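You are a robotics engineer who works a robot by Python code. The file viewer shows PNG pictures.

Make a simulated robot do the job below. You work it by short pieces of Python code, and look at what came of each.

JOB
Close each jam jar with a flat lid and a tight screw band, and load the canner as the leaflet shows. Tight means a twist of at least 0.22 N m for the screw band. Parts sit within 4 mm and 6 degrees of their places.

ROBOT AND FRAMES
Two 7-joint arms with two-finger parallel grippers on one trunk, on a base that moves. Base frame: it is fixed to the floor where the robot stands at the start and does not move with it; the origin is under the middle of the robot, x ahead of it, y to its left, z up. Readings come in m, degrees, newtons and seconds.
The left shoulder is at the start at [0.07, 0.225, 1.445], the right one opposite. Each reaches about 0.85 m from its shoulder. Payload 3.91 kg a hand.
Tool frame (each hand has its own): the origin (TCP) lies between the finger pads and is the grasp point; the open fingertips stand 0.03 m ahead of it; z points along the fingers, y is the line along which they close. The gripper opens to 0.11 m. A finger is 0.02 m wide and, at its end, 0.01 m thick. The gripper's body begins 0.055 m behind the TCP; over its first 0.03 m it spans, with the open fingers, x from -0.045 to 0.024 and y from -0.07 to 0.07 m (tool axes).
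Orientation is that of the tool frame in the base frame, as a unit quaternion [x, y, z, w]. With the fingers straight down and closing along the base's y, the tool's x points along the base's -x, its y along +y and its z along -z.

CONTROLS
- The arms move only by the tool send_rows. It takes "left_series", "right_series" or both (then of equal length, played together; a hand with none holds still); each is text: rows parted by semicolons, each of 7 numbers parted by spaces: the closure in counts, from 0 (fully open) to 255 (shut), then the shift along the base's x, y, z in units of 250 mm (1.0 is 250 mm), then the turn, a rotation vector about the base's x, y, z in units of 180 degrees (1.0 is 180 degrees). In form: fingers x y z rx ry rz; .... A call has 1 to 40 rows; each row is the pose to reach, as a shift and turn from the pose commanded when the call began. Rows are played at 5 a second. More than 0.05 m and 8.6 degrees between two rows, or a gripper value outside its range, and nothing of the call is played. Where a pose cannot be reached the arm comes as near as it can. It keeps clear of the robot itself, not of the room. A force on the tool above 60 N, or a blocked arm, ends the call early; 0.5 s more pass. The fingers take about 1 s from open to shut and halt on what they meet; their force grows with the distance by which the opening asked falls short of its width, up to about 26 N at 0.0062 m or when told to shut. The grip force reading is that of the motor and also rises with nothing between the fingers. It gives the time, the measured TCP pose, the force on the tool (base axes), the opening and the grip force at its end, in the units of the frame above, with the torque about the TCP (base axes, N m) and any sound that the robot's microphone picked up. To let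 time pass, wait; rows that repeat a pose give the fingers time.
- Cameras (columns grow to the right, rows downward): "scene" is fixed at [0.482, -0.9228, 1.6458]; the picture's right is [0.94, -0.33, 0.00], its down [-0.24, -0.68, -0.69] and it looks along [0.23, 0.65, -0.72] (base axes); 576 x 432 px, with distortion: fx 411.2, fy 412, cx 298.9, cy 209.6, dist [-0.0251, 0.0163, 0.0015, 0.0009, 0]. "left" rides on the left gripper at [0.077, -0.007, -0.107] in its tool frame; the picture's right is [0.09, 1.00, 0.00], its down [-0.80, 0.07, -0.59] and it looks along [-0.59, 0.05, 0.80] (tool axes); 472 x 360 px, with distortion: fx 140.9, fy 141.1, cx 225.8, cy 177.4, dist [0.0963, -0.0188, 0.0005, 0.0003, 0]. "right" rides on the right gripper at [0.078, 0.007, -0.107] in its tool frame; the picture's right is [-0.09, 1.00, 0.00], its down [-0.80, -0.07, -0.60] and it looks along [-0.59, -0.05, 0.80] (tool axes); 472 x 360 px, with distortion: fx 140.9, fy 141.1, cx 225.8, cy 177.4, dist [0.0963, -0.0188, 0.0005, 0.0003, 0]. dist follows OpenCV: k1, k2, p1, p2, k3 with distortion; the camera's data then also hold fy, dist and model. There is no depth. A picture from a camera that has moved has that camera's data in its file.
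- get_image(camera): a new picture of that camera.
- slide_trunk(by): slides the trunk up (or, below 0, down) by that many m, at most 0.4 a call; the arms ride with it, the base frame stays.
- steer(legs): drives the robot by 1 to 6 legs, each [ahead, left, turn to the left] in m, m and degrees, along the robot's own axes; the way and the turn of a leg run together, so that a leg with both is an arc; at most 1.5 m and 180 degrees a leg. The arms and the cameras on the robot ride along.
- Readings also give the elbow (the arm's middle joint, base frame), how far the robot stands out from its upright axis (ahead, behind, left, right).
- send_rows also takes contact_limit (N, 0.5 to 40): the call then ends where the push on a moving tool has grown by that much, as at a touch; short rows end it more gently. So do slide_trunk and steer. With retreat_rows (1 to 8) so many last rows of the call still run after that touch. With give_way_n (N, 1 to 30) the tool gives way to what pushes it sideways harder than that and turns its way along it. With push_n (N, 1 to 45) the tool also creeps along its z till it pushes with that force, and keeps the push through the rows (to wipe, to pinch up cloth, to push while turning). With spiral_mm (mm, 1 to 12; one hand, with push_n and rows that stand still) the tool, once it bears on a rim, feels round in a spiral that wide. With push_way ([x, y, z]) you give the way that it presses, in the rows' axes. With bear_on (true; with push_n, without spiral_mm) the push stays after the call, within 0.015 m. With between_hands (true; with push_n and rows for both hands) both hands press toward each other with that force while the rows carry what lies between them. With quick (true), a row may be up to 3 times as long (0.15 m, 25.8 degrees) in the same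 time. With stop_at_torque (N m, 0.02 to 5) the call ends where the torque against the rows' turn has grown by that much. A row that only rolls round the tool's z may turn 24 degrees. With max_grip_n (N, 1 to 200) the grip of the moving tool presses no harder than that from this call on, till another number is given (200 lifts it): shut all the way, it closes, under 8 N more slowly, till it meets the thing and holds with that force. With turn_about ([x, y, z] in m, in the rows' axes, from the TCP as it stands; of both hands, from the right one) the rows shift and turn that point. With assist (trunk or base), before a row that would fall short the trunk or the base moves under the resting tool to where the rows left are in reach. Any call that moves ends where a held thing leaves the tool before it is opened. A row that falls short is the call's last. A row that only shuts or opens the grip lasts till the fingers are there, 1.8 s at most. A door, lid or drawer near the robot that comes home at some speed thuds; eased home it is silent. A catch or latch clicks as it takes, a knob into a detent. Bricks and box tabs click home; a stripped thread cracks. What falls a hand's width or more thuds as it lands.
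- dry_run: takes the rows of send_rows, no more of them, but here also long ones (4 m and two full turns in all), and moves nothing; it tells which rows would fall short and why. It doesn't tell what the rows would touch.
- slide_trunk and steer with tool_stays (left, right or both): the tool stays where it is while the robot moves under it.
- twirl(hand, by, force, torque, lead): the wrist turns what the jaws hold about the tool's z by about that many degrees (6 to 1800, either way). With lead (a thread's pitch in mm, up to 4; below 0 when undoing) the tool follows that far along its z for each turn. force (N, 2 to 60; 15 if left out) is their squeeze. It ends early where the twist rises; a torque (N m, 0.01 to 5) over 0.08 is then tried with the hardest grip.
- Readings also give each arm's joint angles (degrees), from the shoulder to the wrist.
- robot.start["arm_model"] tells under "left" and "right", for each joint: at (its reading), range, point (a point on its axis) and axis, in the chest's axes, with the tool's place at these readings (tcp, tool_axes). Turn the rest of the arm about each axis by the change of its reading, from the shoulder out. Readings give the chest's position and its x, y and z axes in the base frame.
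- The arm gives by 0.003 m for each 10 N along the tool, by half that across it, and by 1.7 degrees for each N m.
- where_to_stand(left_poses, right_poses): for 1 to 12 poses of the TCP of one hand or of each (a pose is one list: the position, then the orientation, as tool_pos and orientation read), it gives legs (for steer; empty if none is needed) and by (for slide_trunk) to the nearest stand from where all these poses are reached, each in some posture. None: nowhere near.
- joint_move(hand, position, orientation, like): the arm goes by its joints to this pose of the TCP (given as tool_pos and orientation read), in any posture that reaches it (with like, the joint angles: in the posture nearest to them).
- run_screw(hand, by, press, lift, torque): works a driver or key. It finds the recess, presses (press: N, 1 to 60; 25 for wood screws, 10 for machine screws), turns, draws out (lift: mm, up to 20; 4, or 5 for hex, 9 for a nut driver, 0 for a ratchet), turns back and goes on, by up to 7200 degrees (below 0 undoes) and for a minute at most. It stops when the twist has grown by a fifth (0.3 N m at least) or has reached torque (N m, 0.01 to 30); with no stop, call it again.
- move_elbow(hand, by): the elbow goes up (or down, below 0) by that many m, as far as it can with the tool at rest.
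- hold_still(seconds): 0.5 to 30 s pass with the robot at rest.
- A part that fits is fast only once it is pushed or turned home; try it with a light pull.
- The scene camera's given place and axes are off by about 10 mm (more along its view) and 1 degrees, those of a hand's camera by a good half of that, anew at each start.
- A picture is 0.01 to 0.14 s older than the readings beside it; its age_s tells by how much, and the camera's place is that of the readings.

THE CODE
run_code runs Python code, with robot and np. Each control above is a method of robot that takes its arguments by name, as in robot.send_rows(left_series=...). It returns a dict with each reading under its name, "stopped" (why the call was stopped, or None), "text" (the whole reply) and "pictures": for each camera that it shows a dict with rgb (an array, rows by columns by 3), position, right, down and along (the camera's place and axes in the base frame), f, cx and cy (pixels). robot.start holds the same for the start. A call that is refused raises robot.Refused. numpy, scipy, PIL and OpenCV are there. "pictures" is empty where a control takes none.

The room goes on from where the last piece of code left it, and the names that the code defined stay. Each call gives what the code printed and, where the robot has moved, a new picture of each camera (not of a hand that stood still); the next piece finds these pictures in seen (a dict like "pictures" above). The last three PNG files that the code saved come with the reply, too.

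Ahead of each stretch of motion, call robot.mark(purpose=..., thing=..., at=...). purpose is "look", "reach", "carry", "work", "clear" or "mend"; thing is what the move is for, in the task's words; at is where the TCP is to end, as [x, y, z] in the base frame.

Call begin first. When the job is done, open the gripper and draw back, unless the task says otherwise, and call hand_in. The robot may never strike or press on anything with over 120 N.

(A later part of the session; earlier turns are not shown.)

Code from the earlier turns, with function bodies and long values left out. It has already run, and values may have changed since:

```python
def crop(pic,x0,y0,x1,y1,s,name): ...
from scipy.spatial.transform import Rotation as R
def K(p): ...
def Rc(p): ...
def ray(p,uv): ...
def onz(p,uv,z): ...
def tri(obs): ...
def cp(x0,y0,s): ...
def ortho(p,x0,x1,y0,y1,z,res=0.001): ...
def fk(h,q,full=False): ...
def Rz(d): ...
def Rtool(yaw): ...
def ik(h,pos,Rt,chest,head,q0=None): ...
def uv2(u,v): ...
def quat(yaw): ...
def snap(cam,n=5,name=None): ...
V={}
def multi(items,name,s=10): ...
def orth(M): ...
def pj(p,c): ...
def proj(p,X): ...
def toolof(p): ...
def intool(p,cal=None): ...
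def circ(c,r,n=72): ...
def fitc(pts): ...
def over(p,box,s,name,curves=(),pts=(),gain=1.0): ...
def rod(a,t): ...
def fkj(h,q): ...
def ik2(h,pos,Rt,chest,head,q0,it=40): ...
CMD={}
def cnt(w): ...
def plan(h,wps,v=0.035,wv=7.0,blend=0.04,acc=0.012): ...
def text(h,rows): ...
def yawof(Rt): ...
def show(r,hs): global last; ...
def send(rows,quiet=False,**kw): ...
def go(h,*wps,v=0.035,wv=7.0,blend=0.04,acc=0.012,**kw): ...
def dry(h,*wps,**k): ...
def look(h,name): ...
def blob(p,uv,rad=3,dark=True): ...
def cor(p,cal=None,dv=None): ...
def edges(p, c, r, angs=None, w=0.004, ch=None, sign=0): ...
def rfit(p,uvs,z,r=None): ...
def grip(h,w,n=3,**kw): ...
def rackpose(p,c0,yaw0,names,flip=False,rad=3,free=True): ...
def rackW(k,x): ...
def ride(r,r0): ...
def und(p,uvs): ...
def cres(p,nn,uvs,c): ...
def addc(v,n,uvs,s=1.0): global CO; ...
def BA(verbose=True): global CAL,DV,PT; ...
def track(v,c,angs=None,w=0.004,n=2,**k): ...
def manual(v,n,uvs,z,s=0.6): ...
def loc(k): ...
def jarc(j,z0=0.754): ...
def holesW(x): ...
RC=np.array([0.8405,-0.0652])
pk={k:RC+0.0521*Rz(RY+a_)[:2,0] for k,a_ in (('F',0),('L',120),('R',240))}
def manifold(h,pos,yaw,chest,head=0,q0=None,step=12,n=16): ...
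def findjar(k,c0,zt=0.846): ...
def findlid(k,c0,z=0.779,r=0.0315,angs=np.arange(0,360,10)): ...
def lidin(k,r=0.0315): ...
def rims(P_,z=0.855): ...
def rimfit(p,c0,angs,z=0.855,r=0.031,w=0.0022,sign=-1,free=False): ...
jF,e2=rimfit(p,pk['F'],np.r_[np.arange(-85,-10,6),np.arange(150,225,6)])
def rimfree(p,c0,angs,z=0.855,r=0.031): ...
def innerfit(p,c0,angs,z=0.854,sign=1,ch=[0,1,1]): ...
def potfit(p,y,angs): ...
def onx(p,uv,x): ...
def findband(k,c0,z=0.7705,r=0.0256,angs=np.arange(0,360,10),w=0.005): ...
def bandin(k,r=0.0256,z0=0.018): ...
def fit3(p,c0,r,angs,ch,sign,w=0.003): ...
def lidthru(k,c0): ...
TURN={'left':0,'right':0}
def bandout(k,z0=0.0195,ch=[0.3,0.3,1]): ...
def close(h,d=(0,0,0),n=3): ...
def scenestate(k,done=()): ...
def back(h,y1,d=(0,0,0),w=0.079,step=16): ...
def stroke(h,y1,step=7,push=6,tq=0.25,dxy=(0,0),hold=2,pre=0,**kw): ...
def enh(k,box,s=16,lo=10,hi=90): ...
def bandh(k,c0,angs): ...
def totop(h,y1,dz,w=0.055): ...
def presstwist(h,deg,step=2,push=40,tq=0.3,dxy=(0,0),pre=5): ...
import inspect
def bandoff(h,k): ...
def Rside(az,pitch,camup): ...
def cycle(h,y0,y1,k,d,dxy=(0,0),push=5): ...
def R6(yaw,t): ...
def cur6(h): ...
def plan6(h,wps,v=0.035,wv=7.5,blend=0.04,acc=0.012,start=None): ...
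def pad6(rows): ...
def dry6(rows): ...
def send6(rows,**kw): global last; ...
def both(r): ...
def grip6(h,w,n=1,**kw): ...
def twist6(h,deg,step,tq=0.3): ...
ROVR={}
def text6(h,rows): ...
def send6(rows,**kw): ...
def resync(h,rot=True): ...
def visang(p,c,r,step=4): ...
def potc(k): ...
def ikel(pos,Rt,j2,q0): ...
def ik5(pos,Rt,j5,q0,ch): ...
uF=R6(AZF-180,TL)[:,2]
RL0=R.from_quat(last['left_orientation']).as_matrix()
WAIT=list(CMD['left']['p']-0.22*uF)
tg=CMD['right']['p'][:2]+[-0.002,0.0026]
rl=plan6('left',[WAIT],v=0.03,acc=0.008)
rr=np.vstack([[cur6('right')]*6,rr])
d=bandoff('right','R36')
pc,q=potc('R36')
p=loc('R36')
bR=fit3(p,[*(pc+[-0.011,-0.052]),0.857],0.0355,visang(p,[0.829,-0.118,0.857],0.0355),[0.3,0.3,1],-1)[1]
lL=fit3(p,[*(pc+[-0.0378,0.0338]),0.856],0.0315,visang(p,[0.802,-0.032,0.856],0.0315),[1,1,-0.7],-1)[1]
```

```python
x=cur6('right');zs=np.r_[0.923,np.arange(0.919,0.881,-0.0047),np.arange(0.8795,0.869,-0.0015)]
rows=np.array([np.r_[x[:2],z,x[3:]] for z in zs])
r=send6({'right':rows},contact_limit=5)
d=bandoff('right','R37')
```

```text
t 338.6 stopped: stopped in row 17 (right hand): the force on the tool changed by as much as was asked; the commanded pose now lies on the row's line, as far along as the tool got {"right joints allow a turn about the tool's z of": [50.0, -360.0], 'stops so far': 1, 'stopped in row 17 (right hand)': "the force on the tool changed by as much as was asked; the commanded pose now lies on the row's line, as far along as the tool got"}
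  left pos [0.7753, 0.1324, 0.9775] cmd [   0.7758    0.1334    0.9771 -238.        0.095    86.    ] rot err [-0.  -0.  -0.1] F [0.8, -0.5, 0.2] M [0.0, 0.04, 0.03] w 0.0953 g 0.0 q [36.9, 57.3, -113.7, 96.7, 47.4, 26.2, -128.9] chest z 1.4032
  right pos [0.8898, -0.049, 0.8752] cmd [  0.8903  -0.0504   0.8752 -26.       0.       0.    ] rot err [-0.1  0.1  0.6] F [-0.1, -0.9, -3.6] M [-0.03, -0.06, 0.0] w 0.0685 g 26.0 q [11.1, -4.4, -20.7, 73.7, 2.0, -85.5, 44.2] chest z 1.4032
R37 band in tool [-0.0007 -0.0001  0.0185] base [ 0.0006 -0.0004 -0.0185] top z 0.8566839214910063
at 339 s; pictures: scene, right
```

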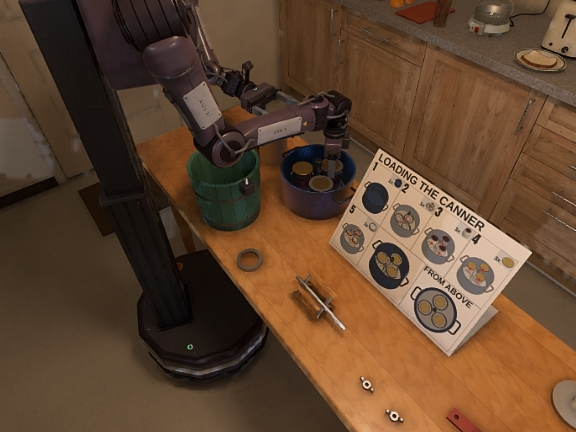

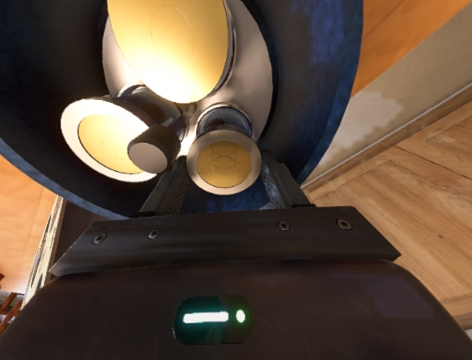

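```python
robot.mark(purpose='clear',thing='far jam jar',at=[0.8903,-0.0504,0.958])
r=grip6('right',0.079)
d=bandoff('right','R38')
B1=[0.5758,-0.248]
rr=plan6('right',[[None,None,0.962],[0.74,-0.20,0.955,-45,0.085],[0.60,-0.258,0.90,-55],[*B1,0.832]],v=0.032,acc=0.007,blend=0.025)
print(rr[:7].round(3))
t=dry6({'right':rr})['text']
if t.startswith('every') and np.hypot(*d[:2])<0.003:
    robot.mark(purpose='reach',thing='screw band for the left jam jar',at=[*B1,0.791])
    r=send6({'right':rr});look('right','R39');cb=findband('R39',B1);print(cb)
    p=loc('R39');bo=fit3(p,[*cb[:2],0.771],0.0355,-55+np.arange(100,261,5),[0,0,1],-1)
    over(p,(130,30,330,210),5,'a.png',[circ(cb[:3],0.0256),circ(bo[0],0.0355)],gain=1.2)
```

```text
t 339.5 stopped: None {'left_mean force': [0.43, -0.16, -0.01], 'right_mean force': [0.03, -0.18, -0.81], "right joints allow a turn about the tool's z of": [50.0, -360.0], 'stops so far': 1}
  left pos [0.7752, 0.1326, 0.9775] cmd [   0.7758    0.1334    0.9771 -238.        0.095    86.    ] rot err [-0.  -0.1 -0.1] F [0.5, -0.5, 0.2] M [-0.01, -0.03, -0.02] w 0.0953 g 0.1 q [36.9, 57.3, -113.7, 96.6, 47.4, 26.2, -128.8] chest z 1.4033
  right pos [0.8898, -0.051, 0.8751] cmd [  0.8903  -0.0504   0.8752 -26.       0.079    0.    ] rot err [-0.2  0.2  0.6] F [0.0, 0.9, -0.4] M [-0.02, 0.02, -0.03] w 0.0792 g 0.0 q [11.1, -4.3, -20.7, 73.7, 2.0, -85.5, 44.2] chest z 1.4033
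R38 band in tool [-0.0009 -0.      0.0183] base [ 0.0008 -0.0004 -0.0183] top z 0.8568391042900081
[[  0.89   -0.05    0.882 -26.      0.079   0.   ]
 [  0.89   -0.05    0.895 -26.      0.079   0.   ]
 [  0.89   -0.05    0.915 -26.      0.079   0.   ]
 [  0.89   -0.051   0.942 -26.026   0.079   0.   ]
 [  0.876  -0.065   0.961 -27.796   0.08    0.   ]
 [  0.855  -0.086   0.96  -30.522   0.08    0.   ]
 [  0.833  -0.107   0.959 -33.249   0.081   0.   ]]
[21] right hand would fall short: row 16, 17, 18, 19, 20, 21 (row 16: the arm would meet the robot's body; short by 0.019 m and 1.0 degrees; another posture of the arm reaches the last pose; with assist the robot looks for a place from which the rows are in reach)
at 340 s; pictures: scene, right
```

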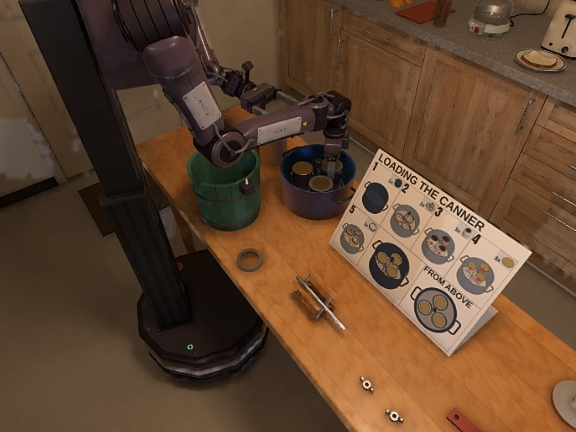

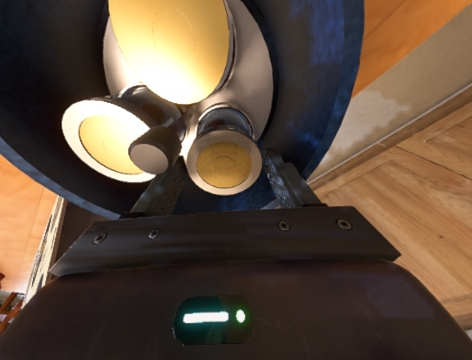

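```python
OPT={
'a':[[None,None,0.962],[0.74,-0.20,0.955,-26,0.085],[0.62,-0.265,0.87,-26],[*B1,0.832,-50]],
'b':[[None,None,0.962],[0.76,-0.17,0.95,-26,0.085],[0.69,-0.235,0.86,-26],[*B1,0.832,-55]],
'c':[[None,None,0.962],[0.76,-0.17,0.95,-55,0.085],[0.69,-0.235,0.86,-55],[*B1,0.832,-55]],
'd':[[None,None,0.962],[0.74,-0.20,0.955,-15,0.085],[0.62,-0.275,0.87,-15],[*B1,0.832,-50]],
'e':[[None,None,0.962],[0.72,-0.17,0.95,-26,0.085],[0.66,-0.235,0.86,-35],[*B1,0.832,-55]],
}
for k,W in OPT.items():
    rr=plan6('right',W,v=0.032,acc=0.007,blend=0.025);r2=plan6('right',[[None,None,0.791]],start=rr[-1],acc=0.03);print(k,end=' ');dry6({'right':np.vstack([rr,r2])})
```

```text
a [23] every row is in reach
b [22] every row is in reach
c [22] every row is in reach
d [25] every row is in reach
e [22] every row is in reach
at 340 s; pictures: scene
```

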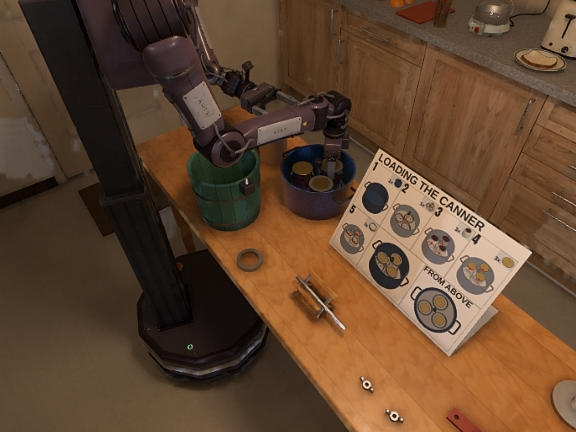

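```python
def boxpts(xr,yr,zr): return np.array(np.meshgrid(np.linspace(*xr,7),np.linspace(*yr,9),np.linspace(*zr,5))).reshape(3,-1).T
GP=np.vstack([boxpts((-0.045,0.03),(-0.072,0.072),(-0.12,-0.055)),boxpts((0.03,0.10),(-0.03,0.03),(-0.14,-0.09)),boxpts((-0.012,0.012),(-0.057,0.057),(-0.055,0.03))])
def clear6(rows):
    out=[]
    for x in rows:
        P=x[:3]+GP@R6(x[3],x[5]).T
        def cyl(c,r,top): return np.min(np.hypot(np.maximum(np.linalg.norm(P[:,:2]-c,axis=1)-r,0),np.maximum(P[:,2]-top,0)))
        blk=np.min(np.linalg.norm(np.maximum(np.maximum([0.594,-0.16,0.91]-P,P-[0.629,-0.11,0.965]),0),axis=1))
        E=np.linspace([0.803,-0.262,0.757],[0.942,-0.208,1.02],30);lf=np.min(np.linalg.norm(P[:,None]-E[None],axis=2))
        out.append([cyl([0.57,-0.036],0.1,0.94),blk,cyl([0.8404,-0.0655],0.112,0.8745),lf])
    return (np.array(out)*1000).round().astype(int)
W=[[None,None,0.962],[0.76,-0.185,0.955,-28,0.085],[0.67,-0.27,0.865,-36],[*B1,0.832,-55]]
rr=plan6('right',W,v=0.032,acc=0.007,blend=0.025);r2=plan6('right',[[None,None,0.791]],start=rr[-1],acc=0.03)
print(clear6(np.vstack([rr,r2])).T)
t=dry6({'right':np.vstack([rr,r2])})['text']
if t.startswith('every') and clear6(rr)[:,[0,1,3]].min()>=18:
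    robot.mark(purpose='reach',thing='screw band for the left jam jar',at=[*B1,0.791])
    r=send6({'right':rr});look('right','R39');cb=findband('R39',B1);print(cb)
    p=loc('R39');bo=fit3(p,[*cb[:2],0.771],0.0355,-55+np.arange(100,261,5),[0,0,1],-1)
    over(p,(130,30,330,210),5,'a.png',[circ(cb[:3],0.0256),circ(bo[0],0.0355)],gain=1.2)
```

```text
[[122 126 134 149 152 140 130 123 118 113 102  86  71  60  55  47  33  24  19  17  16  16  16]
 [176 177 180 188 180 156 134 117 102  90  74  56  37  18  18  20  19  24  23  22  22  22  22]
 [  0   0  10  37  56  56  55  53  52  51  41  26  35  58  83  97 109 120 129 136 138 137 137]
 [ 84  84  84  84  80  80  88  96 104 111 115 114 114 116 117 128 146 161 173 180 183 175 168]]
[23] every row is in reach
at 340 s; pictures: scene
```

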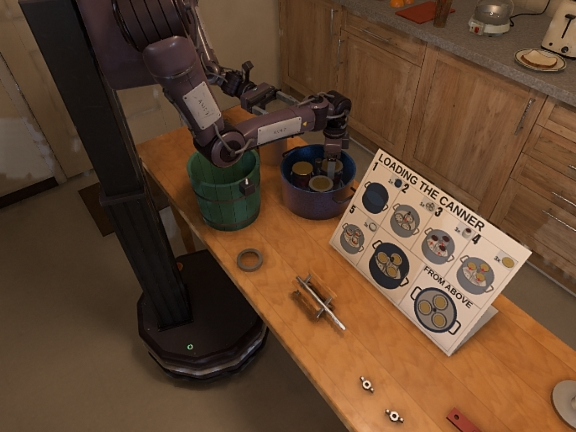

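```python
for y in (-80,-70,-60,-55,-50,-45,-40,-30,0,30,45,60,90):
    print(y,clear6([np.r_[B1,z,y,0.085,0] for z in (0.832,0.791)]).min(0))
p=cor(snap('scene',name='S22'))
over(p,(170,110,330,290),5,'a.png',[circ([0.57,-0.036,0.94],0.1),boxpts((0.594,0.629),(-0.16,-0.159),(0.91,0.965)),circ([*B1,0.771],0.0355)],gain=1.5)
```

```text
-80 [ 10   4 131 169]
-70 [  8  17 132 169]
-60 [ 12  26 136 168]
-55 [ 16  22 137 168]
-50 [ 21  19 136 170]
-45 [ 28  16 132 172]
-40 [ 35  14 129 175]
-30 [ 36  13 125 184]
0 [ 40  16 134 203]
30 [ 27  16 164 178]
45 [ 30  30 159 169]
60 [ 41  41 142 168]
90 [ 67  43 125 170]
at 340 s; pictures: a.png
```

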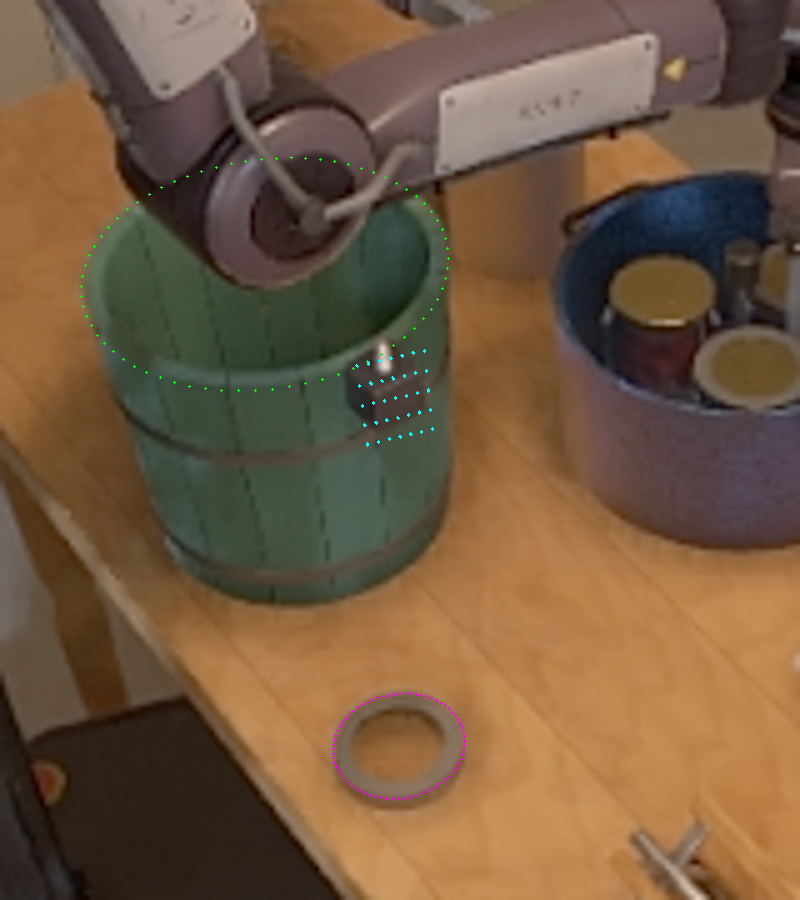

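```python
p=cor('L59');t,Rt=toolof(V['R35'])
def tb(xr,yr,zr):
    E=[]
    for a in xr:
        for b in yr: E+=list(np.linspace([a,b,zr[0]],[a,b,zr[1]],12))
        for c in zr: E+=list(np.linspace([a,yr[0],c],[a,yr[1],c],20))
    for b in yr:
        for c in zr: E+=list(np.linspace([xr[0],b,c],[xr[1],b,c],12))
    return np.array(E)
look('left','L61');p=cor('L61');t,Rt=toolof(V['R38'])
cv=[t+tb((-0.045,0.03),(-0.072,0.072),(-0.12,-0.055))@Rt.T,t+tb((0.03,0.10),(-0.03,0.03),(-0.14,-0.09))@Rt.T]
over(p,(170,0,290,170),6,'a.png',cv,gain=2.2)
over(cor('S22'),(280,50,390,180),8,'b.png',cv,gain=1.8)
```

```text
L61 tool by cam [0.7762 0.1316 0.9777] yaw 120.23 tilt [ 30.24 -48.5 ]
at 340 s; pictures: a.png, b.png
```

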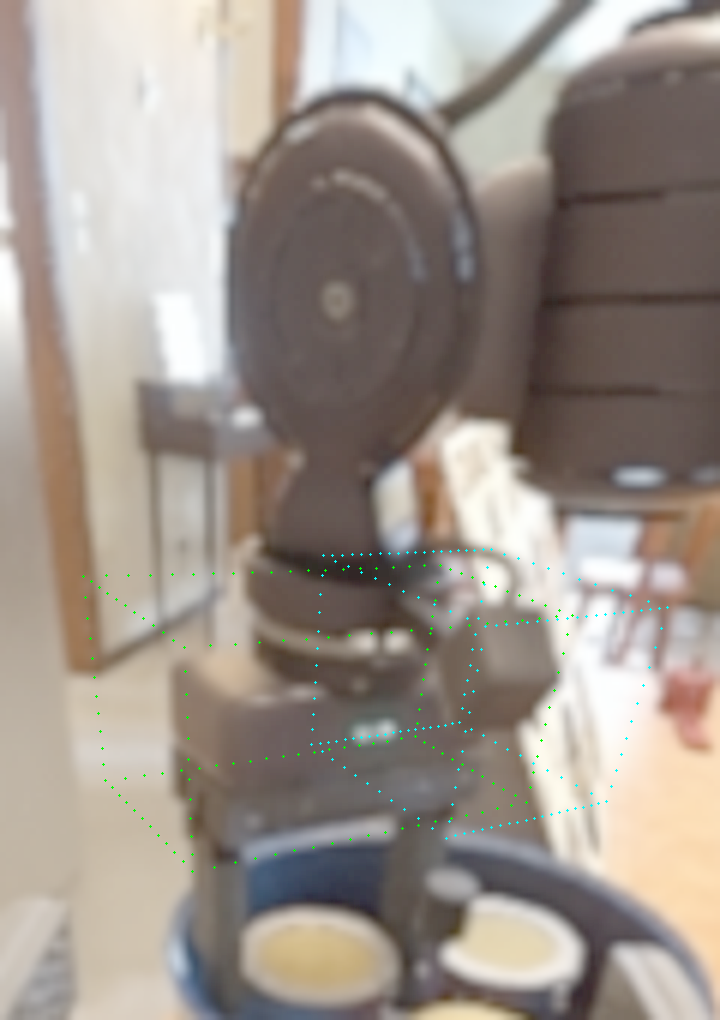

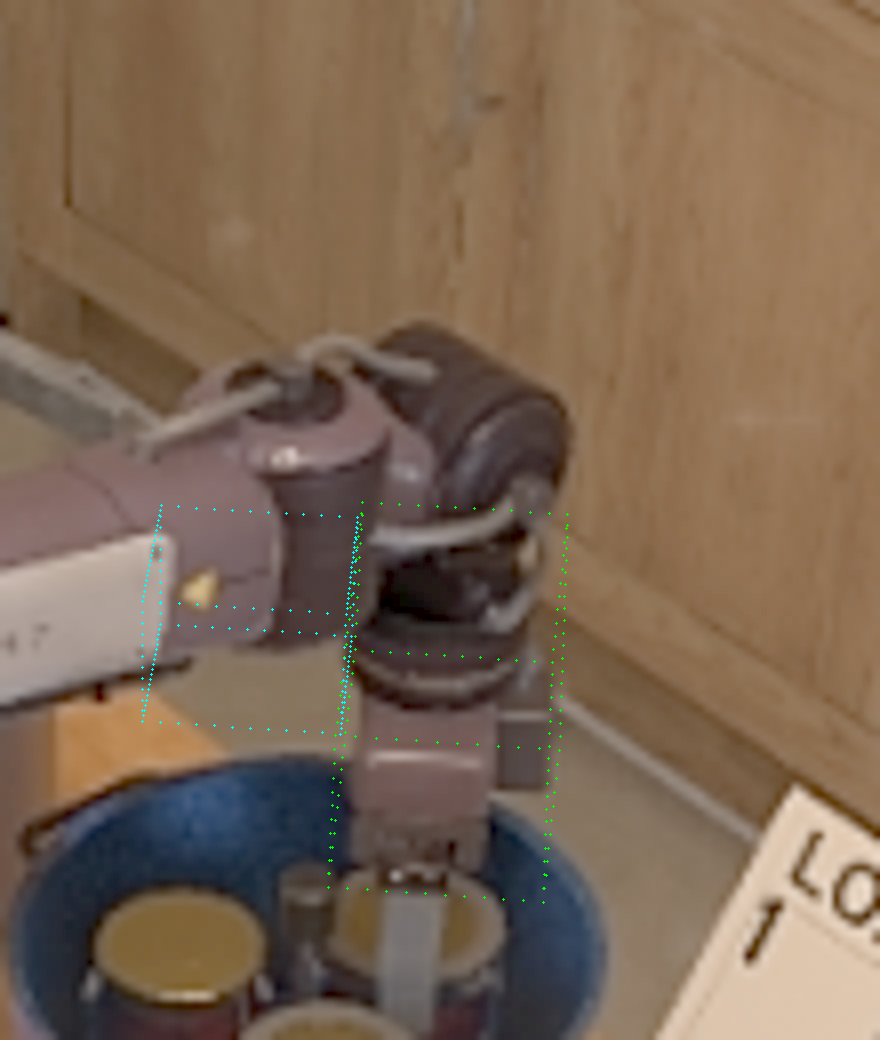

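```python
W=[[None,None,0.962],[0.76,-0.185,0.955,-28,0.085],[0.67,-0.27,0.865,-36],[*B1,0.826,-52]]
rr=plan6('right',W,v=0.032,acc=0.007,blend=0.025)
t=dry6({'right':rr})['text']
if t.startswith('every'):
    robot.mark(purpose='reach',thing='screw band for the left jam jar',at=[*B1,0.791])
    r=send6({'right':rr});look('right','R39');cb=findband('R39',B1);print(cb)
    p=loc('R39');bo=fit3(p,[*cb[:2],0.771],0.0355,-52+np.arange(100,261,5),[0,0,1],-1)
    over(p,(130,30,330,210),5,'a.png',[circ(cb[:3],0.0256),circ(bo[0],0.0355)],gain=1.2)
```

```text
[21] every row is in reach
t 344.5 stopped: None {"right joints allow a turn about the tool's z of": [0.0, -320.0], 'stops so far': 1}
  left pos [0.7752, 0.1324, 0.9777] cmd [   0.7758    0.1334    0.9771 -238.        0.095    86.    ] rot err [ 0.1 -0.  -0.2] F [0.5, 0.4, 0.3] M [-0.02, 0.03, 0.0] w 0.0953 g 0.1 q [36.9, 57.1, -113.5, 96.2, 47.4, 26.2, -128.5] chest z 1.4036
  right pos [0.5741, -0.2472, 0.8264] cmd [  0.5758  -0.248    0.826  -52.       0.085    0.    ] rot err [-0.3  0.2  0.9] F [-0.1, 0.7, 0.5] M [0.01, 0.01, 0.01] w 0.0855 g 0.1 q [-47.6, -9.3, 13.1, 112.9, -7.6, -64.4, 42.1] chest z 1.4036
R39 tool by cam [ 0.5752 -0.2473  0.8261] yaw -51.18 tilt [-0.21 -0.29]
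track  [ 0.5768 -0.2478  0.7705  0.0256] 0.00011 34
[ 0.5768 -0.2478  0.7705  0.0256]
fit3 [ 0.5775 -0.2487  0.7692] 0.11 at z0 (array([ 0.577 , -0.2479,  0.771 ]), 0.0351)
at 344 s; pictures: scene, right, a.png
```

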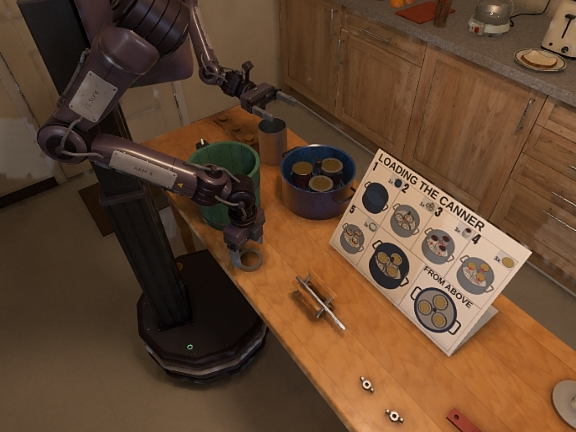

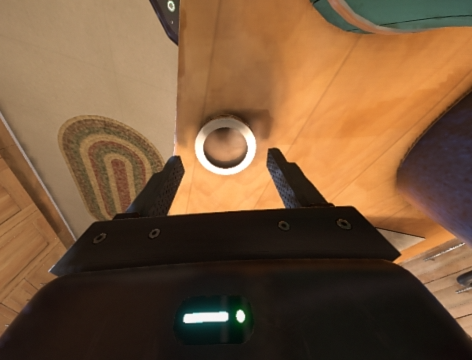

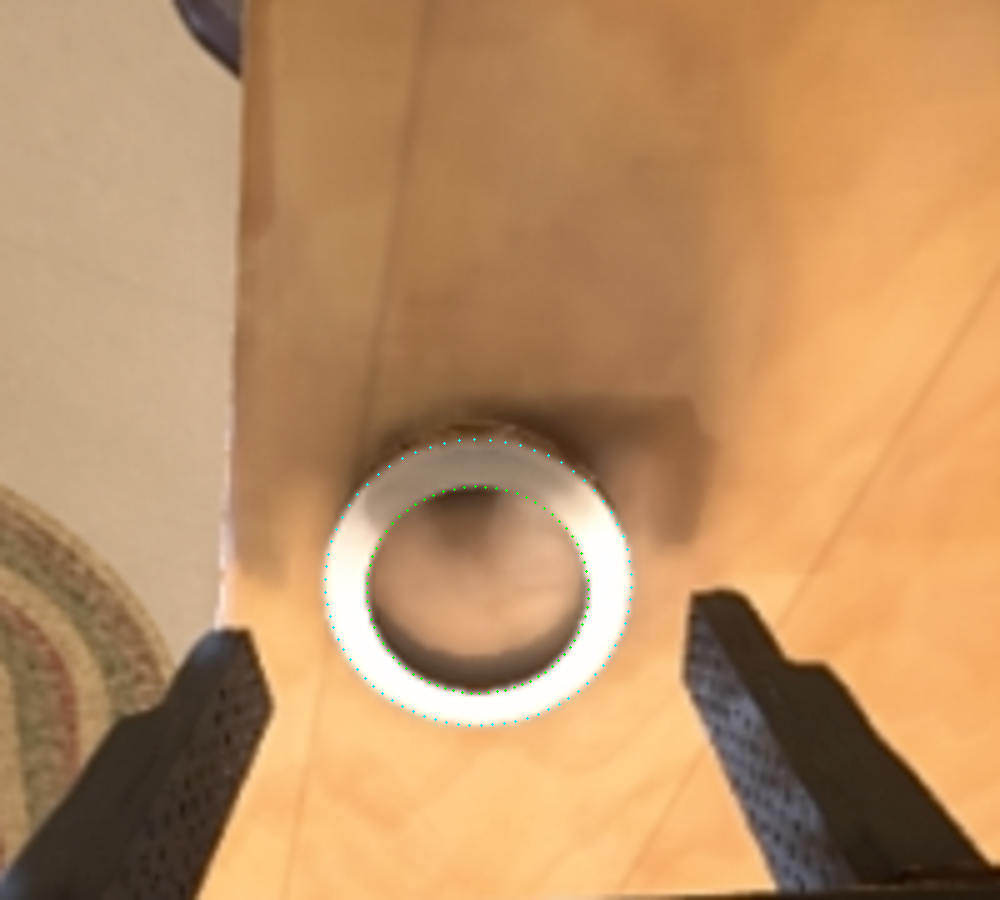

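```python
rr=plan6('right',[[0.577,-0.248,0.7918,-50,0.082]],v=0.009,acc=0.003)
assert dry6({'right':rr})['text'].startswith('every')
r=send6({'right':rr});look('right','R40');b=bandin('R40',z0=0.0205);d=Rtool(-50)@b[:3];print(d)
if not r['stopped'] and np.hypot(*d[:2])<0.003 and 0.018<b[2]<0.0235:
    r=close('right',(0.5*d[0],0.5*d[1],min(0,0.0212-b[2])),n=2);d=bandoff('right','R41');bandin('R41',z0=0.0205)
```

```text
[7] every row is in reach
t 346.3 stopped: None {"right joints allow a turn about the tool's z of": [0.0, -320.0], 'stops so far': 1}
  left pos [0.775, 0.1324, 0.9777] cmd [   0.7758    0.1334    0.9771 -238.        0.095    86.    ] rot err [ 0.1 -0.  -0.2] F [0.0, -0.2, -0.3] M [0.03, 0.02, -0.01] w 0.0953 g 0.1 q [36.9, 57.1, -113.5, 96.3, 47.4, 26.2, -128.5] chest z 1.4035
  right pos [0.5774, -0.2477, 0.7932] cmd [  0.577   -0.248    0.7918 -50.       0.082    0.    ] rot err [-0.2  0.2  0.4] F [0.4, -0.1, 0.0] M [-0.01, 0.0, 0.01] w 0.0823 g 0.0 q [-44.0, -7.5, 12.7, 105.1, -7.1, -60.6, 41.1] chest z 1.4035
R40 tool by cam [ 0.5761 -0.2479  0.7923] yaw -49.59 tilt [-0.29 -0.04]
band in tool [ 0.0002 -0.0004  0.0202  0.0256] 0.018286032407128894 at z0: (array([ 0.    , -0.0004,  0.0205]), 0.0257, 2e-05, 45)
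[-0.0004 -0.0001 -0.0202]
t 347.7 stopped: None {"right joints allow a turn about the tool's z of": [0.0, -320.0], 'stops so far': 1}
  right pos [0.577, -0.2472, 0.7932] cmd [ 0.5768 -0.248   0.7918] yaw -49.5/-50.0 tilt [-0.1 -0.5] F [0.5, 0.2, -0.2] M [0.01, 0.03, -0.03] w 0.0689 g 25.9 q [-44.4, -7.2, 12.0, 105.2, -6.1, -60.2, 41.1] el [0.2806, -0.1714, 1.1783] chest [0.4077, 0.0217, 1.4036]
R41 band in tool [-0.0008 -0.      0.0213] base [ 0.0005 -0.0006 -0.0213] top z 0.7719072756688632
band in tool [0.0001 0.     0.0201 0.0256] 0.12152892210604899 at z0: (array([-0.0001,  0.    ,  0.0205]), 0.0257, 0.00016, 44)
at 348 s; pictures: scene, right
```

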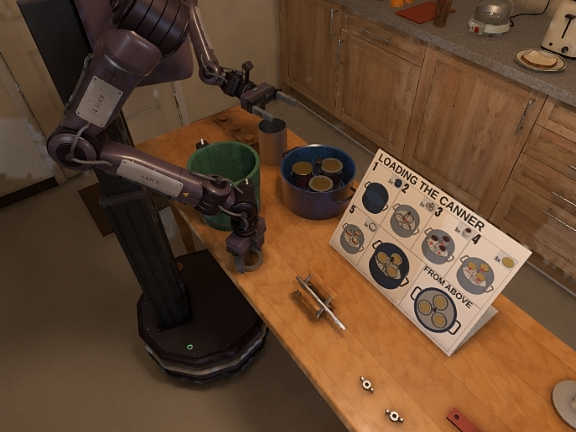

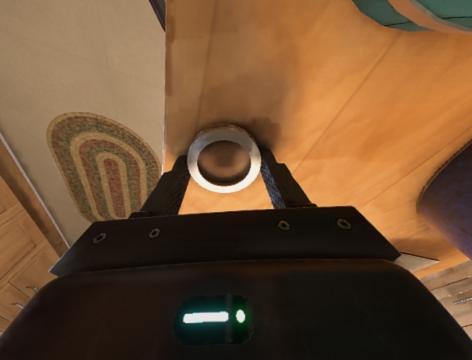

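```python
LX=[0.8028,-0.0328]
W=[[None,None,0.83],[0.67,-0.27,0.88,-40],[0.76,-0.18,0.958,-28],[*LX,0.958,-10],[None,None,0.914,2]]
rr=plan6('right',W,v=0.03,acc=0.005,blend=0.02);r2=plan6('right',[[None,None,0.88],[None,None,None,-88]],start=rr[-1],acc=0.035,wv=8.5,blend=0.001)
print(clear6(np.vstack([rr,r2])).T)
xl=cur6('left');PL=xl[:3]+GP@R6(xl[3],xl[5]).T
from scipy.spatial import cKDTree
T=cKDTree(PL);print([int(1000*T.query(x[:3]+GP@R6(x[3],0).T)[0].min()) for x in np.vstack([rr,r2])])
t=dry6({'right':np.vstack([rr,r2])})['text']
```

```text
[[ 21  21  21  22  27  37  53  61  67  78  92 106 112 111 110 110 111 105  91  81  74  72  44  43  41  43  47  54  60  56  55  56  59  61]
 [ 19  19  19  21  25  15  19  20  31  47  62  79  89  92  96 104 116 119 108 101  96  95  87  93 102 114 115 112 113 116 118 116 110 108]
 [135 135 134 128 118 108 101  80  55  35  32  46  53  53  53  53  53  46  31  19  12   9   0   0   0   0   0   0   0   0   0   0   0   0]
 [171 176 181 175 160 144 129 120 118 116 117 118 123 124 126 125 131 136 134 132 132 132 131 129 131 135 141 150 159 167 169 162 153 148]]
[292, 290, 288, 285, 281, 278, 276, 263, 243, 223, 205, 188, 166, 139, 114, 90, 71, 54, 48, 48, 47, 47, 47, 49, 53, 47, 32, 22, 22, 24, 24, 22, 22, 23]
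[34] every row is in reach
at 348 s; pictures: scene
```

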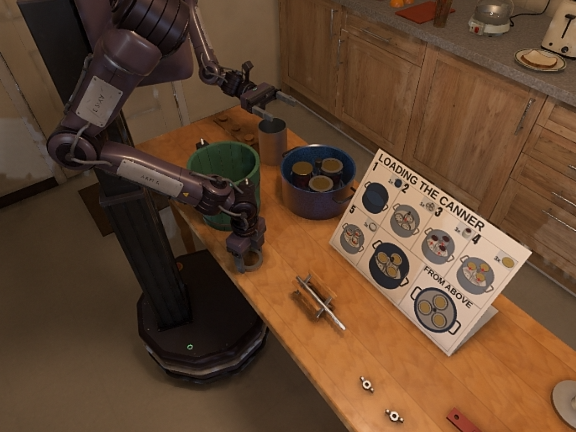

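```python
robot.mark(purpose='carry',thing='screw band for the left jam jar',at=[*LX,0.882])
r=send6({'right':rr})
d=bandoff('right','R42');bi=bandin('R42',z0=0.0205);l=lidthru('R42',LX)
bw=CMD['right']['p']+d;print(bw,CMD['right']['p']+Rtool(2)@bi[:3])
over(loc('R42'),(160,60,300,210),6,'a.png',[circ(l[0],0.0315),circ(bw,0.0355)],gain=1.3)
```

```text
t 352.6 stopped: None {"right joints allow a turn about the tool's z of": [210.0, -260.0], 'stops so far': 1}
  left pos [0.7749, 0.1324, 0.9778] cmd [   0.7758    0.1334    0.9771 -238.        0.095    86.    ] rot err [ 0.1 -0.  -0.2] F [-1.0, 0.2, -0.3] M [0.0, 0.01, 0.01] w 0.0953 g 0.0 q [36.9, 57.3, -113.7, 96.6, 47.4, 26.2, -128.8] chest z 1.4031
  right pos [0.8029, -0.0329, 0.913] cmd [ 0.8028 -0.0328  0.914   2.      0.      0.    ] rot err [-0.1 -0.   0.7] F [0.9, -0.4, -1.0] M [0.0, 0.0, 0.04] w 0.0689 g 25.7 q [-2.2, -0.3, -23.0, 95.2, -21.5, -93.4, 41.4] chest z 1.4031
R42 band in tool [-0.0011 -0.0001  0.0217] base [ 0.0011 -0.0001 -0.0217] top z 0.8912903505559859
band in tool [ 0.0001 -0.      0.02    0.0256] 0.16110344075775096 at z0: (array([-0.0002, -0.0001,  0.0205]), 0.0257, 0.00019, 45)
fit3 [ 0.8045 -0.0322  0.8544] 0.12 at z0 (array([ 0.8038, -0.0322,  0.856 ]), 0.0312)
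[ 0.8039 -0.0329  0.8923] [ 0.8027 -0.0328  0.894 ]
at 353 s; pictures: scene, right, a.png
```

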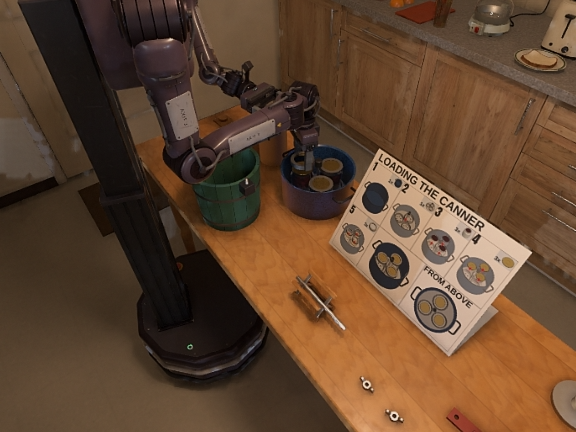

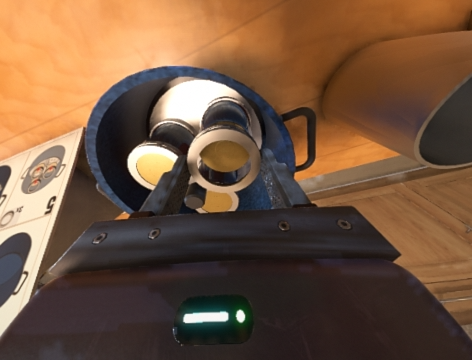

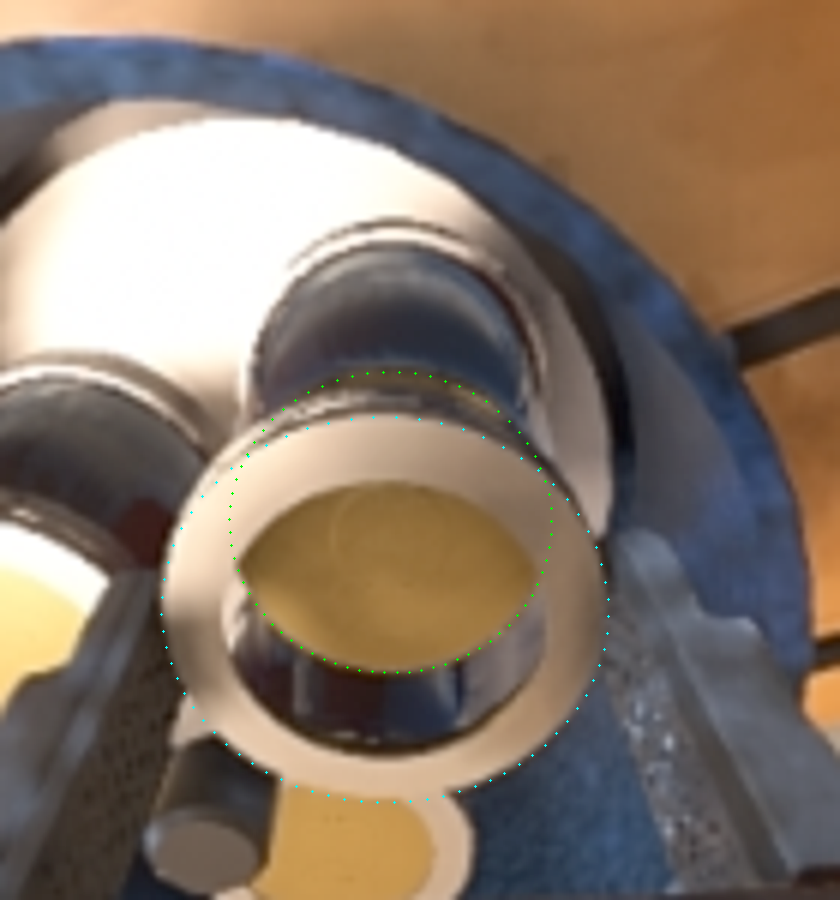

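```python
r=go('right',[0.8035,-0.0321,0.894],v=0.012,acc=0.004)
look('right','R43')
l=fit3(loc('R43'),[0.8038,-0.0322,0.856],0.0315,2+np.r_[np.arange(-45,46,5)],[1,1,-0.7],-1)
over(loc('R43'),(160,60,300,210),6,'a.png',[circ([0.8035,-0.0321,0.8556],0.0315)],gain=1.3)
```

```text
t 353.7 stopped: None {"right joints allow a turn about the tool's z of": [210.0, -270.0], 'stops so far': 1}
  right pos [0.8018, -0.0321, 0.894] cmd [ 0.8035 -0.0321  0.894 ] yaw 2.6/2.0 tilt [ 0.  -0.1] F [-0.7, -0.3, -0.4] M [-0.01, 0.0, -0.01] w 0.0689 g 26.1 q [-1.6, 0.7, -24.1, 92.0, -20.8, -90.2, 42.0] el [0.4853, -0.2021, 1.1024] chest [0.4109, 0.0218, 1.4031]
R43 tool by cam [ 0.8026 -0.0318  0.8934] yaw 2.68 tilt [-0.07  0.  ]
fit3 [ 0.8055 -0.0324  0.8542] 0.06 at z0 (array([ 0.8044, -0.0324,  0.856 ]), 0.0311)
at 354 s; pictures: scene, right, a.png
```

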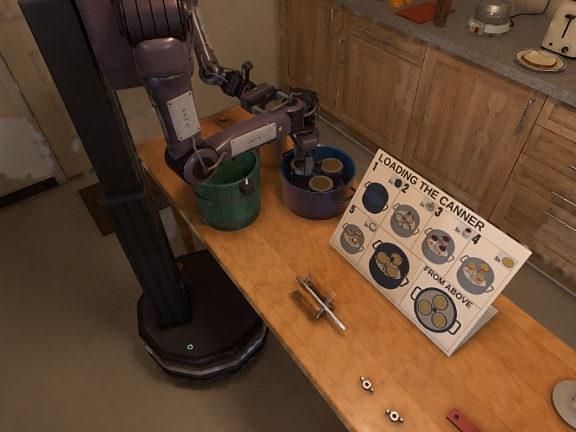

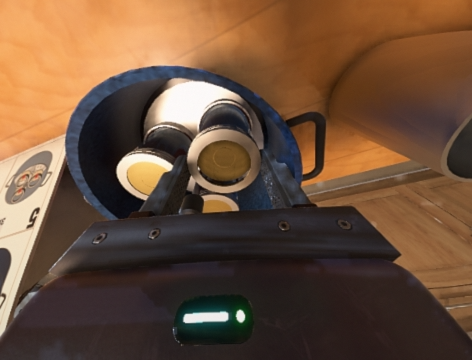

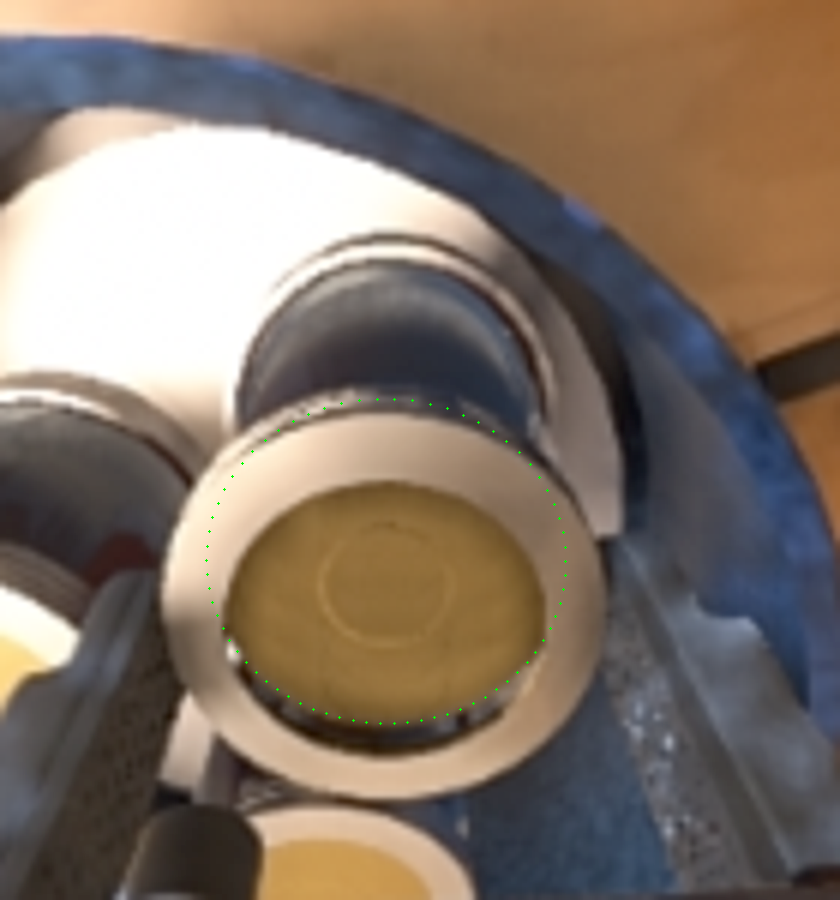

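```python
r=go('right',[0.8038,-0.0322,0.890],[None,None,0.875],v=0.0015,acc=0.0015,blend=0.001,contact_limit=3)
CMD['right']['p'][:2]=[0.8038,-0.0322];d=bandoff('right','R44');bandin('R44',z0=0.0205);TURN['right']=0
if r['stopped'] and 0.879<r['right_tool_pos'][2]<0.885:
    robot.mark(purpose='work',thing='screw band on the left jam jar',at=[0.8038,-0.0322,0.877])
    r=stroke('right',-88,step=7,push=6,tq=0.25,hold=1);d=bandoff('right','R45');bandin('R45',z0=0.0205)
```

```text
t 356.1 stopped: stopped in row 9 (right hand): the force on the tool changed by as much as was asked; the commanded pose now lies on the row's line, as far along as the tool got {"right joints allow a turn about the tool's z of": [190.0, -350.0], 'stops so far': 1, 'stopped in row 9 (right hand)': "the force on the tool changed by as much as was asked; the commanded pose now lies on the row's line, as far along as the tool got"}
  right pos [0.8032, -0.0322, 0.8835] cmd [ 0.8032 -0.0322  0.8835] yaw 2.6/2.0 tilt [-0.1 -0.2] F [0.5, 0.5, -1.0] M [-0.04, 0.04, 0.01] w 0.0688 g 26.5 q [-1.1, 1.3, -24.9, 90.2, -20.3, -88.5, 42.3] el [0.486, -0.2067, 1.1059] chest [0.4111, 0.0217, 1.403]
R44 band in tool [-0.001  -0.0001  0.0216] base [ 0.001  -0.0001 -0.0216] top z 0.8618709706181313
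band in tool [ 0.0004 -0.      0.0196  0.0256] 0.14812258127670835 at z0: (array([-0.0002, -0.0001,  0.0205]), 0.0258, 0.00017, 45)
t 359.1 stopped: None {"right joints allow a turn about the tool's z of": [80.0, -360.0], 'stops so far': 1}
  right pos [0.8039, -0.0313, 0.8831] cmd [ 0.8038 -0.0322  0.8835] yaw -87.2/-88.0 tilt [-0.4 -0.1] F [-1.2, -1.5, 6.6] M [-0.05, 0.05, 0.06] w 0.0688 g 26.2 q [-1.1, -0.3, -32.3, 89.1, 25.1, -88.3, 94.2] el [0.487, -0.1931, 1.1012] chest [0.4104, 0.0212, 1.4026]
turned in all 90.0
R45 band in tool [-0.001  -0.0001  0.0214] base [-0.     -0.001  -0.0214] top z 0.8617253456629381
band in tool [0.0018 0.0003 0.0176 0.0256] 0.1898270788335109 at z0: (array([0.0001, 0.0001, 0.0205]), 0.0262, 0.00018, 43)
at 359 s; pictures: scene, right
```

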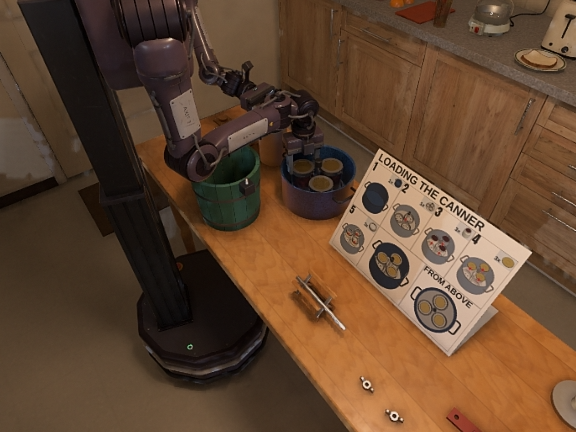

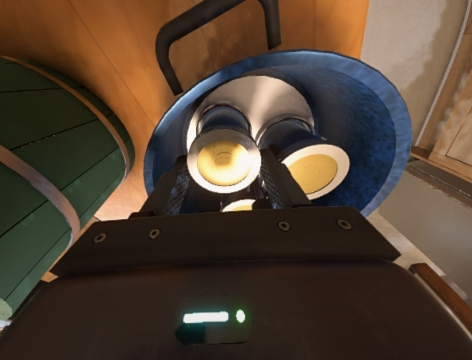

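```python
r=back('right',2,(0,0,0.0));d=bandoff('right','R46')
def zfix(d): return float(np.clip(d[2]+0.0195,-0.002,0.002))
def cycle(h,y0,y1,k,d,push=5):
    r=close(h,(0.6*d[0],0.6*d[1],0.6*zfix(d)),n=1)
    r=stroke(h,y1,step=8.4,push=push,tq=0.25,pre=1,hold=1)
    if r['stopped']: print(r['text']);return None
    r=back(h,y0,(0,0,0.001))
    return bandoff(h,k)
for k in ('R47','R48'):
    if d is not None and np.hypot(*d[:2])<0.003: d=cycle('right',2,-88,k,d)
for k in ('R46','R47','R48'):
    if k in V: bandh(k,(0.804,-0.032),visang(loc(k),[*RC,0.8745],0.112))
```

```text
t 360.3 stopped: None {'left_mean force': [-0.01, 0.14, 0.05], 'right_mean force': [-0.33, -0.3, -0.06], "right joints allow a turn about the tool's z of": [90.0, -360.0], 'stops so far': 1}
  right pos [0.8039, -0.031, 0.8827] cmd [ 0.8038 -0.0322  0.8831] yaw -87.1/-88.0 tilt [-0.6 -0.1] F [1.2, 0.1, -0.9] M [-0.01, 0.01, -0.03] w 0.0791 g 0.0 q [-1.1, -0.3, -32.4, 89.1, 25.1, -88.4, 94.2] el [0.487, -0.1931, 1.1012] chest [0.4098, 0.021, 1.403]
t 362.0 stopped: None {"right joints allow a turn about the tool's z of": [170.0, -350.0], 'stops so far': 1}
  right pos [0.8038, -0.0327, 0.8796] cmd [ 0.8038 -0.0322  0.8831] yaw 2.9/2.0 tilt [ 0.2 -0.2] F [0.2, -0.4, 0.6] M [-0.01, -0.03, 0.02] w 0.0791 g 0.0 q [-1.1, 1.7, -26.0, 89.7, -16.4, -87.6, 39.2] el [0.4867, -0.2048, 1.1015] chest [0.4098, 0.0207, 1.403]
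R46 band in tool [-0.0019  0.0009  0.0185] base [ 0.0019  0.001  -0.0185] top z 0.8611371309229603
t 363.1 stopped: None {"right joints allow a turn about the tool's z of": [170.0, -350.0], 'stops so far': 1}
  right pos [0.8037, -0.0307, 0.8797] cmd [ 0.8049 -0.0316  0.8837] yaw 2.7/2.0 tilt [ 0.1 -0.3] F [-0.5, 0.6, 2.0] M [-0.11, -0.02, 0.05] w 0.0689 g 25.4 q [-0.9, 1.5, -26.1, 89.5, -16.2, -87.8, 39.3] el [0.4882, -0.2045, 1.1039] chest [0.4099, 0.0208, 1.403]
t 365.9 stopped: None {"right joints allow a turn about the tool's z of": [70.0, -360.0], 'stops so far': 1}
  right pos [0.8051, -0.0299, 0.8784] cmd [ 0.8049 -0.0316  0.8837] yaw -87.0/-88.0 tilt [-0.3 -0.3] F [-2.2, -2.1, 4.8] M [-0.03, 0.14, 0.03] w 0.0689 g 25.8 q [-0.7, -0.8, -33.0, 87.9, 29.1, -87.8, 90.7] el [0.4882, -0.1931, 1.1034] chest [0.4096, 0.0206, 1.403]
turned in all 180.0
t 367.6 stopped: None {'left_mean force': [0.06, -0.13, 0.3], 'right_mean force': [-0.37, -0.44, -0.39], "right joints allow a turn about the tool's z of": [70.0, -360.0], 'stops so far': 1}
  right pos [0.8046, -0.0313, 0.8783] cmd [ 0.8049 -0.0316  0.8784] yaw -87.1/-88.0 tilt [-0.4 -0.4] F [-0.3, -0.2, -0.2] M [0.0, 0.03, 0.0] w 0.079 g 0.0 q [-0.6, -0.7, -33.2, 87.9, 29.2, -87.9, 90.9] el [0.4906, -0.192, 1.1041] chest [0.4105, 0.0219, 1.4029]
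t 369.5 stopped: None {"right joints allow a turn about the tool's z of": [160.0, -340.0], 'stops so far': 1}
  right pos [0.8034, -0.0327, 0.8774] cmd [ 0.8049 -0.0316  0.8794] yaw 2.9/2.0 tilt [0. 0.] F [0.7, -0.5, 0.0] M [-0.01, 0.01, -0.01] w 0.079 g 0.1 q [-1.3, 1.3, -26.0, 89.4, -12.9, -87.4, 35.8] el [0.4845, -0.2049, 1.1018] chest [0.4106, 0.0218, 1.4029]
R47 band in tool [-0.0004  0.0019  0.0177] base [ 0.0003  0.0019 -0.0177] top z 0.8597273113212137
t 370.6 stopped: None {"right joints allow a turn about the tool's z of": [160.0, -350.0], 'stops so far': 1}
  right pos [0.8059, -0.0303, 0.8803] cmd [ 0.8051 -0.0305  0.8805] yaw 3.0/2.0 tilt [-0.2 -0.1] F [0.0, 0.0, -0.1] M [0.02, 0.02, 0.01] w 0.0693 g 25.8 q [-1.0, 0.9, -26.1, 89.2, -12.9, -88.0, 35.8] el [0.4902, -0.1998, 1.1023] chest [0.4103, 0.0218, 1.4029]
t 373.5 stopped: None {"right joints allow a turn about the tool's z of": [60.0, -360.0], 'stops so far': 1}
  right pos [0.8042, -0.0323, 0.8789] cmd [ 0.8051 -0.0305  0.8805] yaw -87.4/-88.0 tilt [-0.2 -0. ] F [-4.2, -2.4, 4.4] M [-0.07, 0.18, 0.05] w 0.0693 g 25.8 q [-0.5, -1.5, -33.2, 87.3, 32.6, -87.4, 87.7] el [0.4907, -0.1883, 1.1036] chest [0.4097, 0.0199, 1.4036]
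turned in all 270.0
t 374.9 stopped: None {'left_mean force': [-0.08, 0.06, -0.17], 'right_mean force': [-0.62, -0.09, -1.01], "right joints allow a turn about the tool's z of": [70.0, -360.0], 'stops so far': 1}
  right pos [0.8048, -0.0308, 0.8804] cmd [ 0.8051 -0.0305  0.8789] yaw -87.4/-88.0 tilt [-0.2 -0.1] F [0.3, 0.5, 0.5] M [0.05, 0.01, -0.01] w 0.0788 g 0.1 q [-0.4, -1.3, -33.3, 87.5, 32.7, -87.6, 87.8] el [0.4902, -0.1886, 1.1025] chest [0.4118, 0.0221, 1.403]
t 376.6 stopped: None {"right joints allow a turn about the tool's z of": [150.0, -350.0], 'stops so far': 1}
  right pos [0.8054, -0.0307, 0.877] cmd [ 0.8051 -0.0305  0.8799] yaw 3.0/2.0 tilt [ 0.  -0.2] F [0.8, -0.2, -0.3] M [-0.04, -0.01, -0.03] w 0.0788 g 0.1 q [-1.1, 1.3, -27.1, 89.1, -9.6, -87.4, 33.4] el [0.4905, -0.2045, 1.1026] chest [0.4118, 0.0219, 1.403]
R48 band in tool [-0.0006  0.0004  0.0177] base [ 0.0006  0.0004 -0.0177] top z 0.8593393918458693
R46 band [ 0.8078 -0.0336  0.8515] band-pot [-0.0338  0.0317 -0.0258] tcp [ 0.8038 -0.0322  0.8831]
R47 band [ 0.8052 -0.0297  0.8605] band-pot [-0.0359  0.0349 -0.0164] tcp [ 0.8049 -0.0316  0.8794]
R48 band [ 0.8057 -0.0301  0.8601] band-pot [-0.0356  0.0352 -0.0172] tcp [ 0.8051 -0.0305  0.8799]
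at 377 s; pictures: scene, right
```

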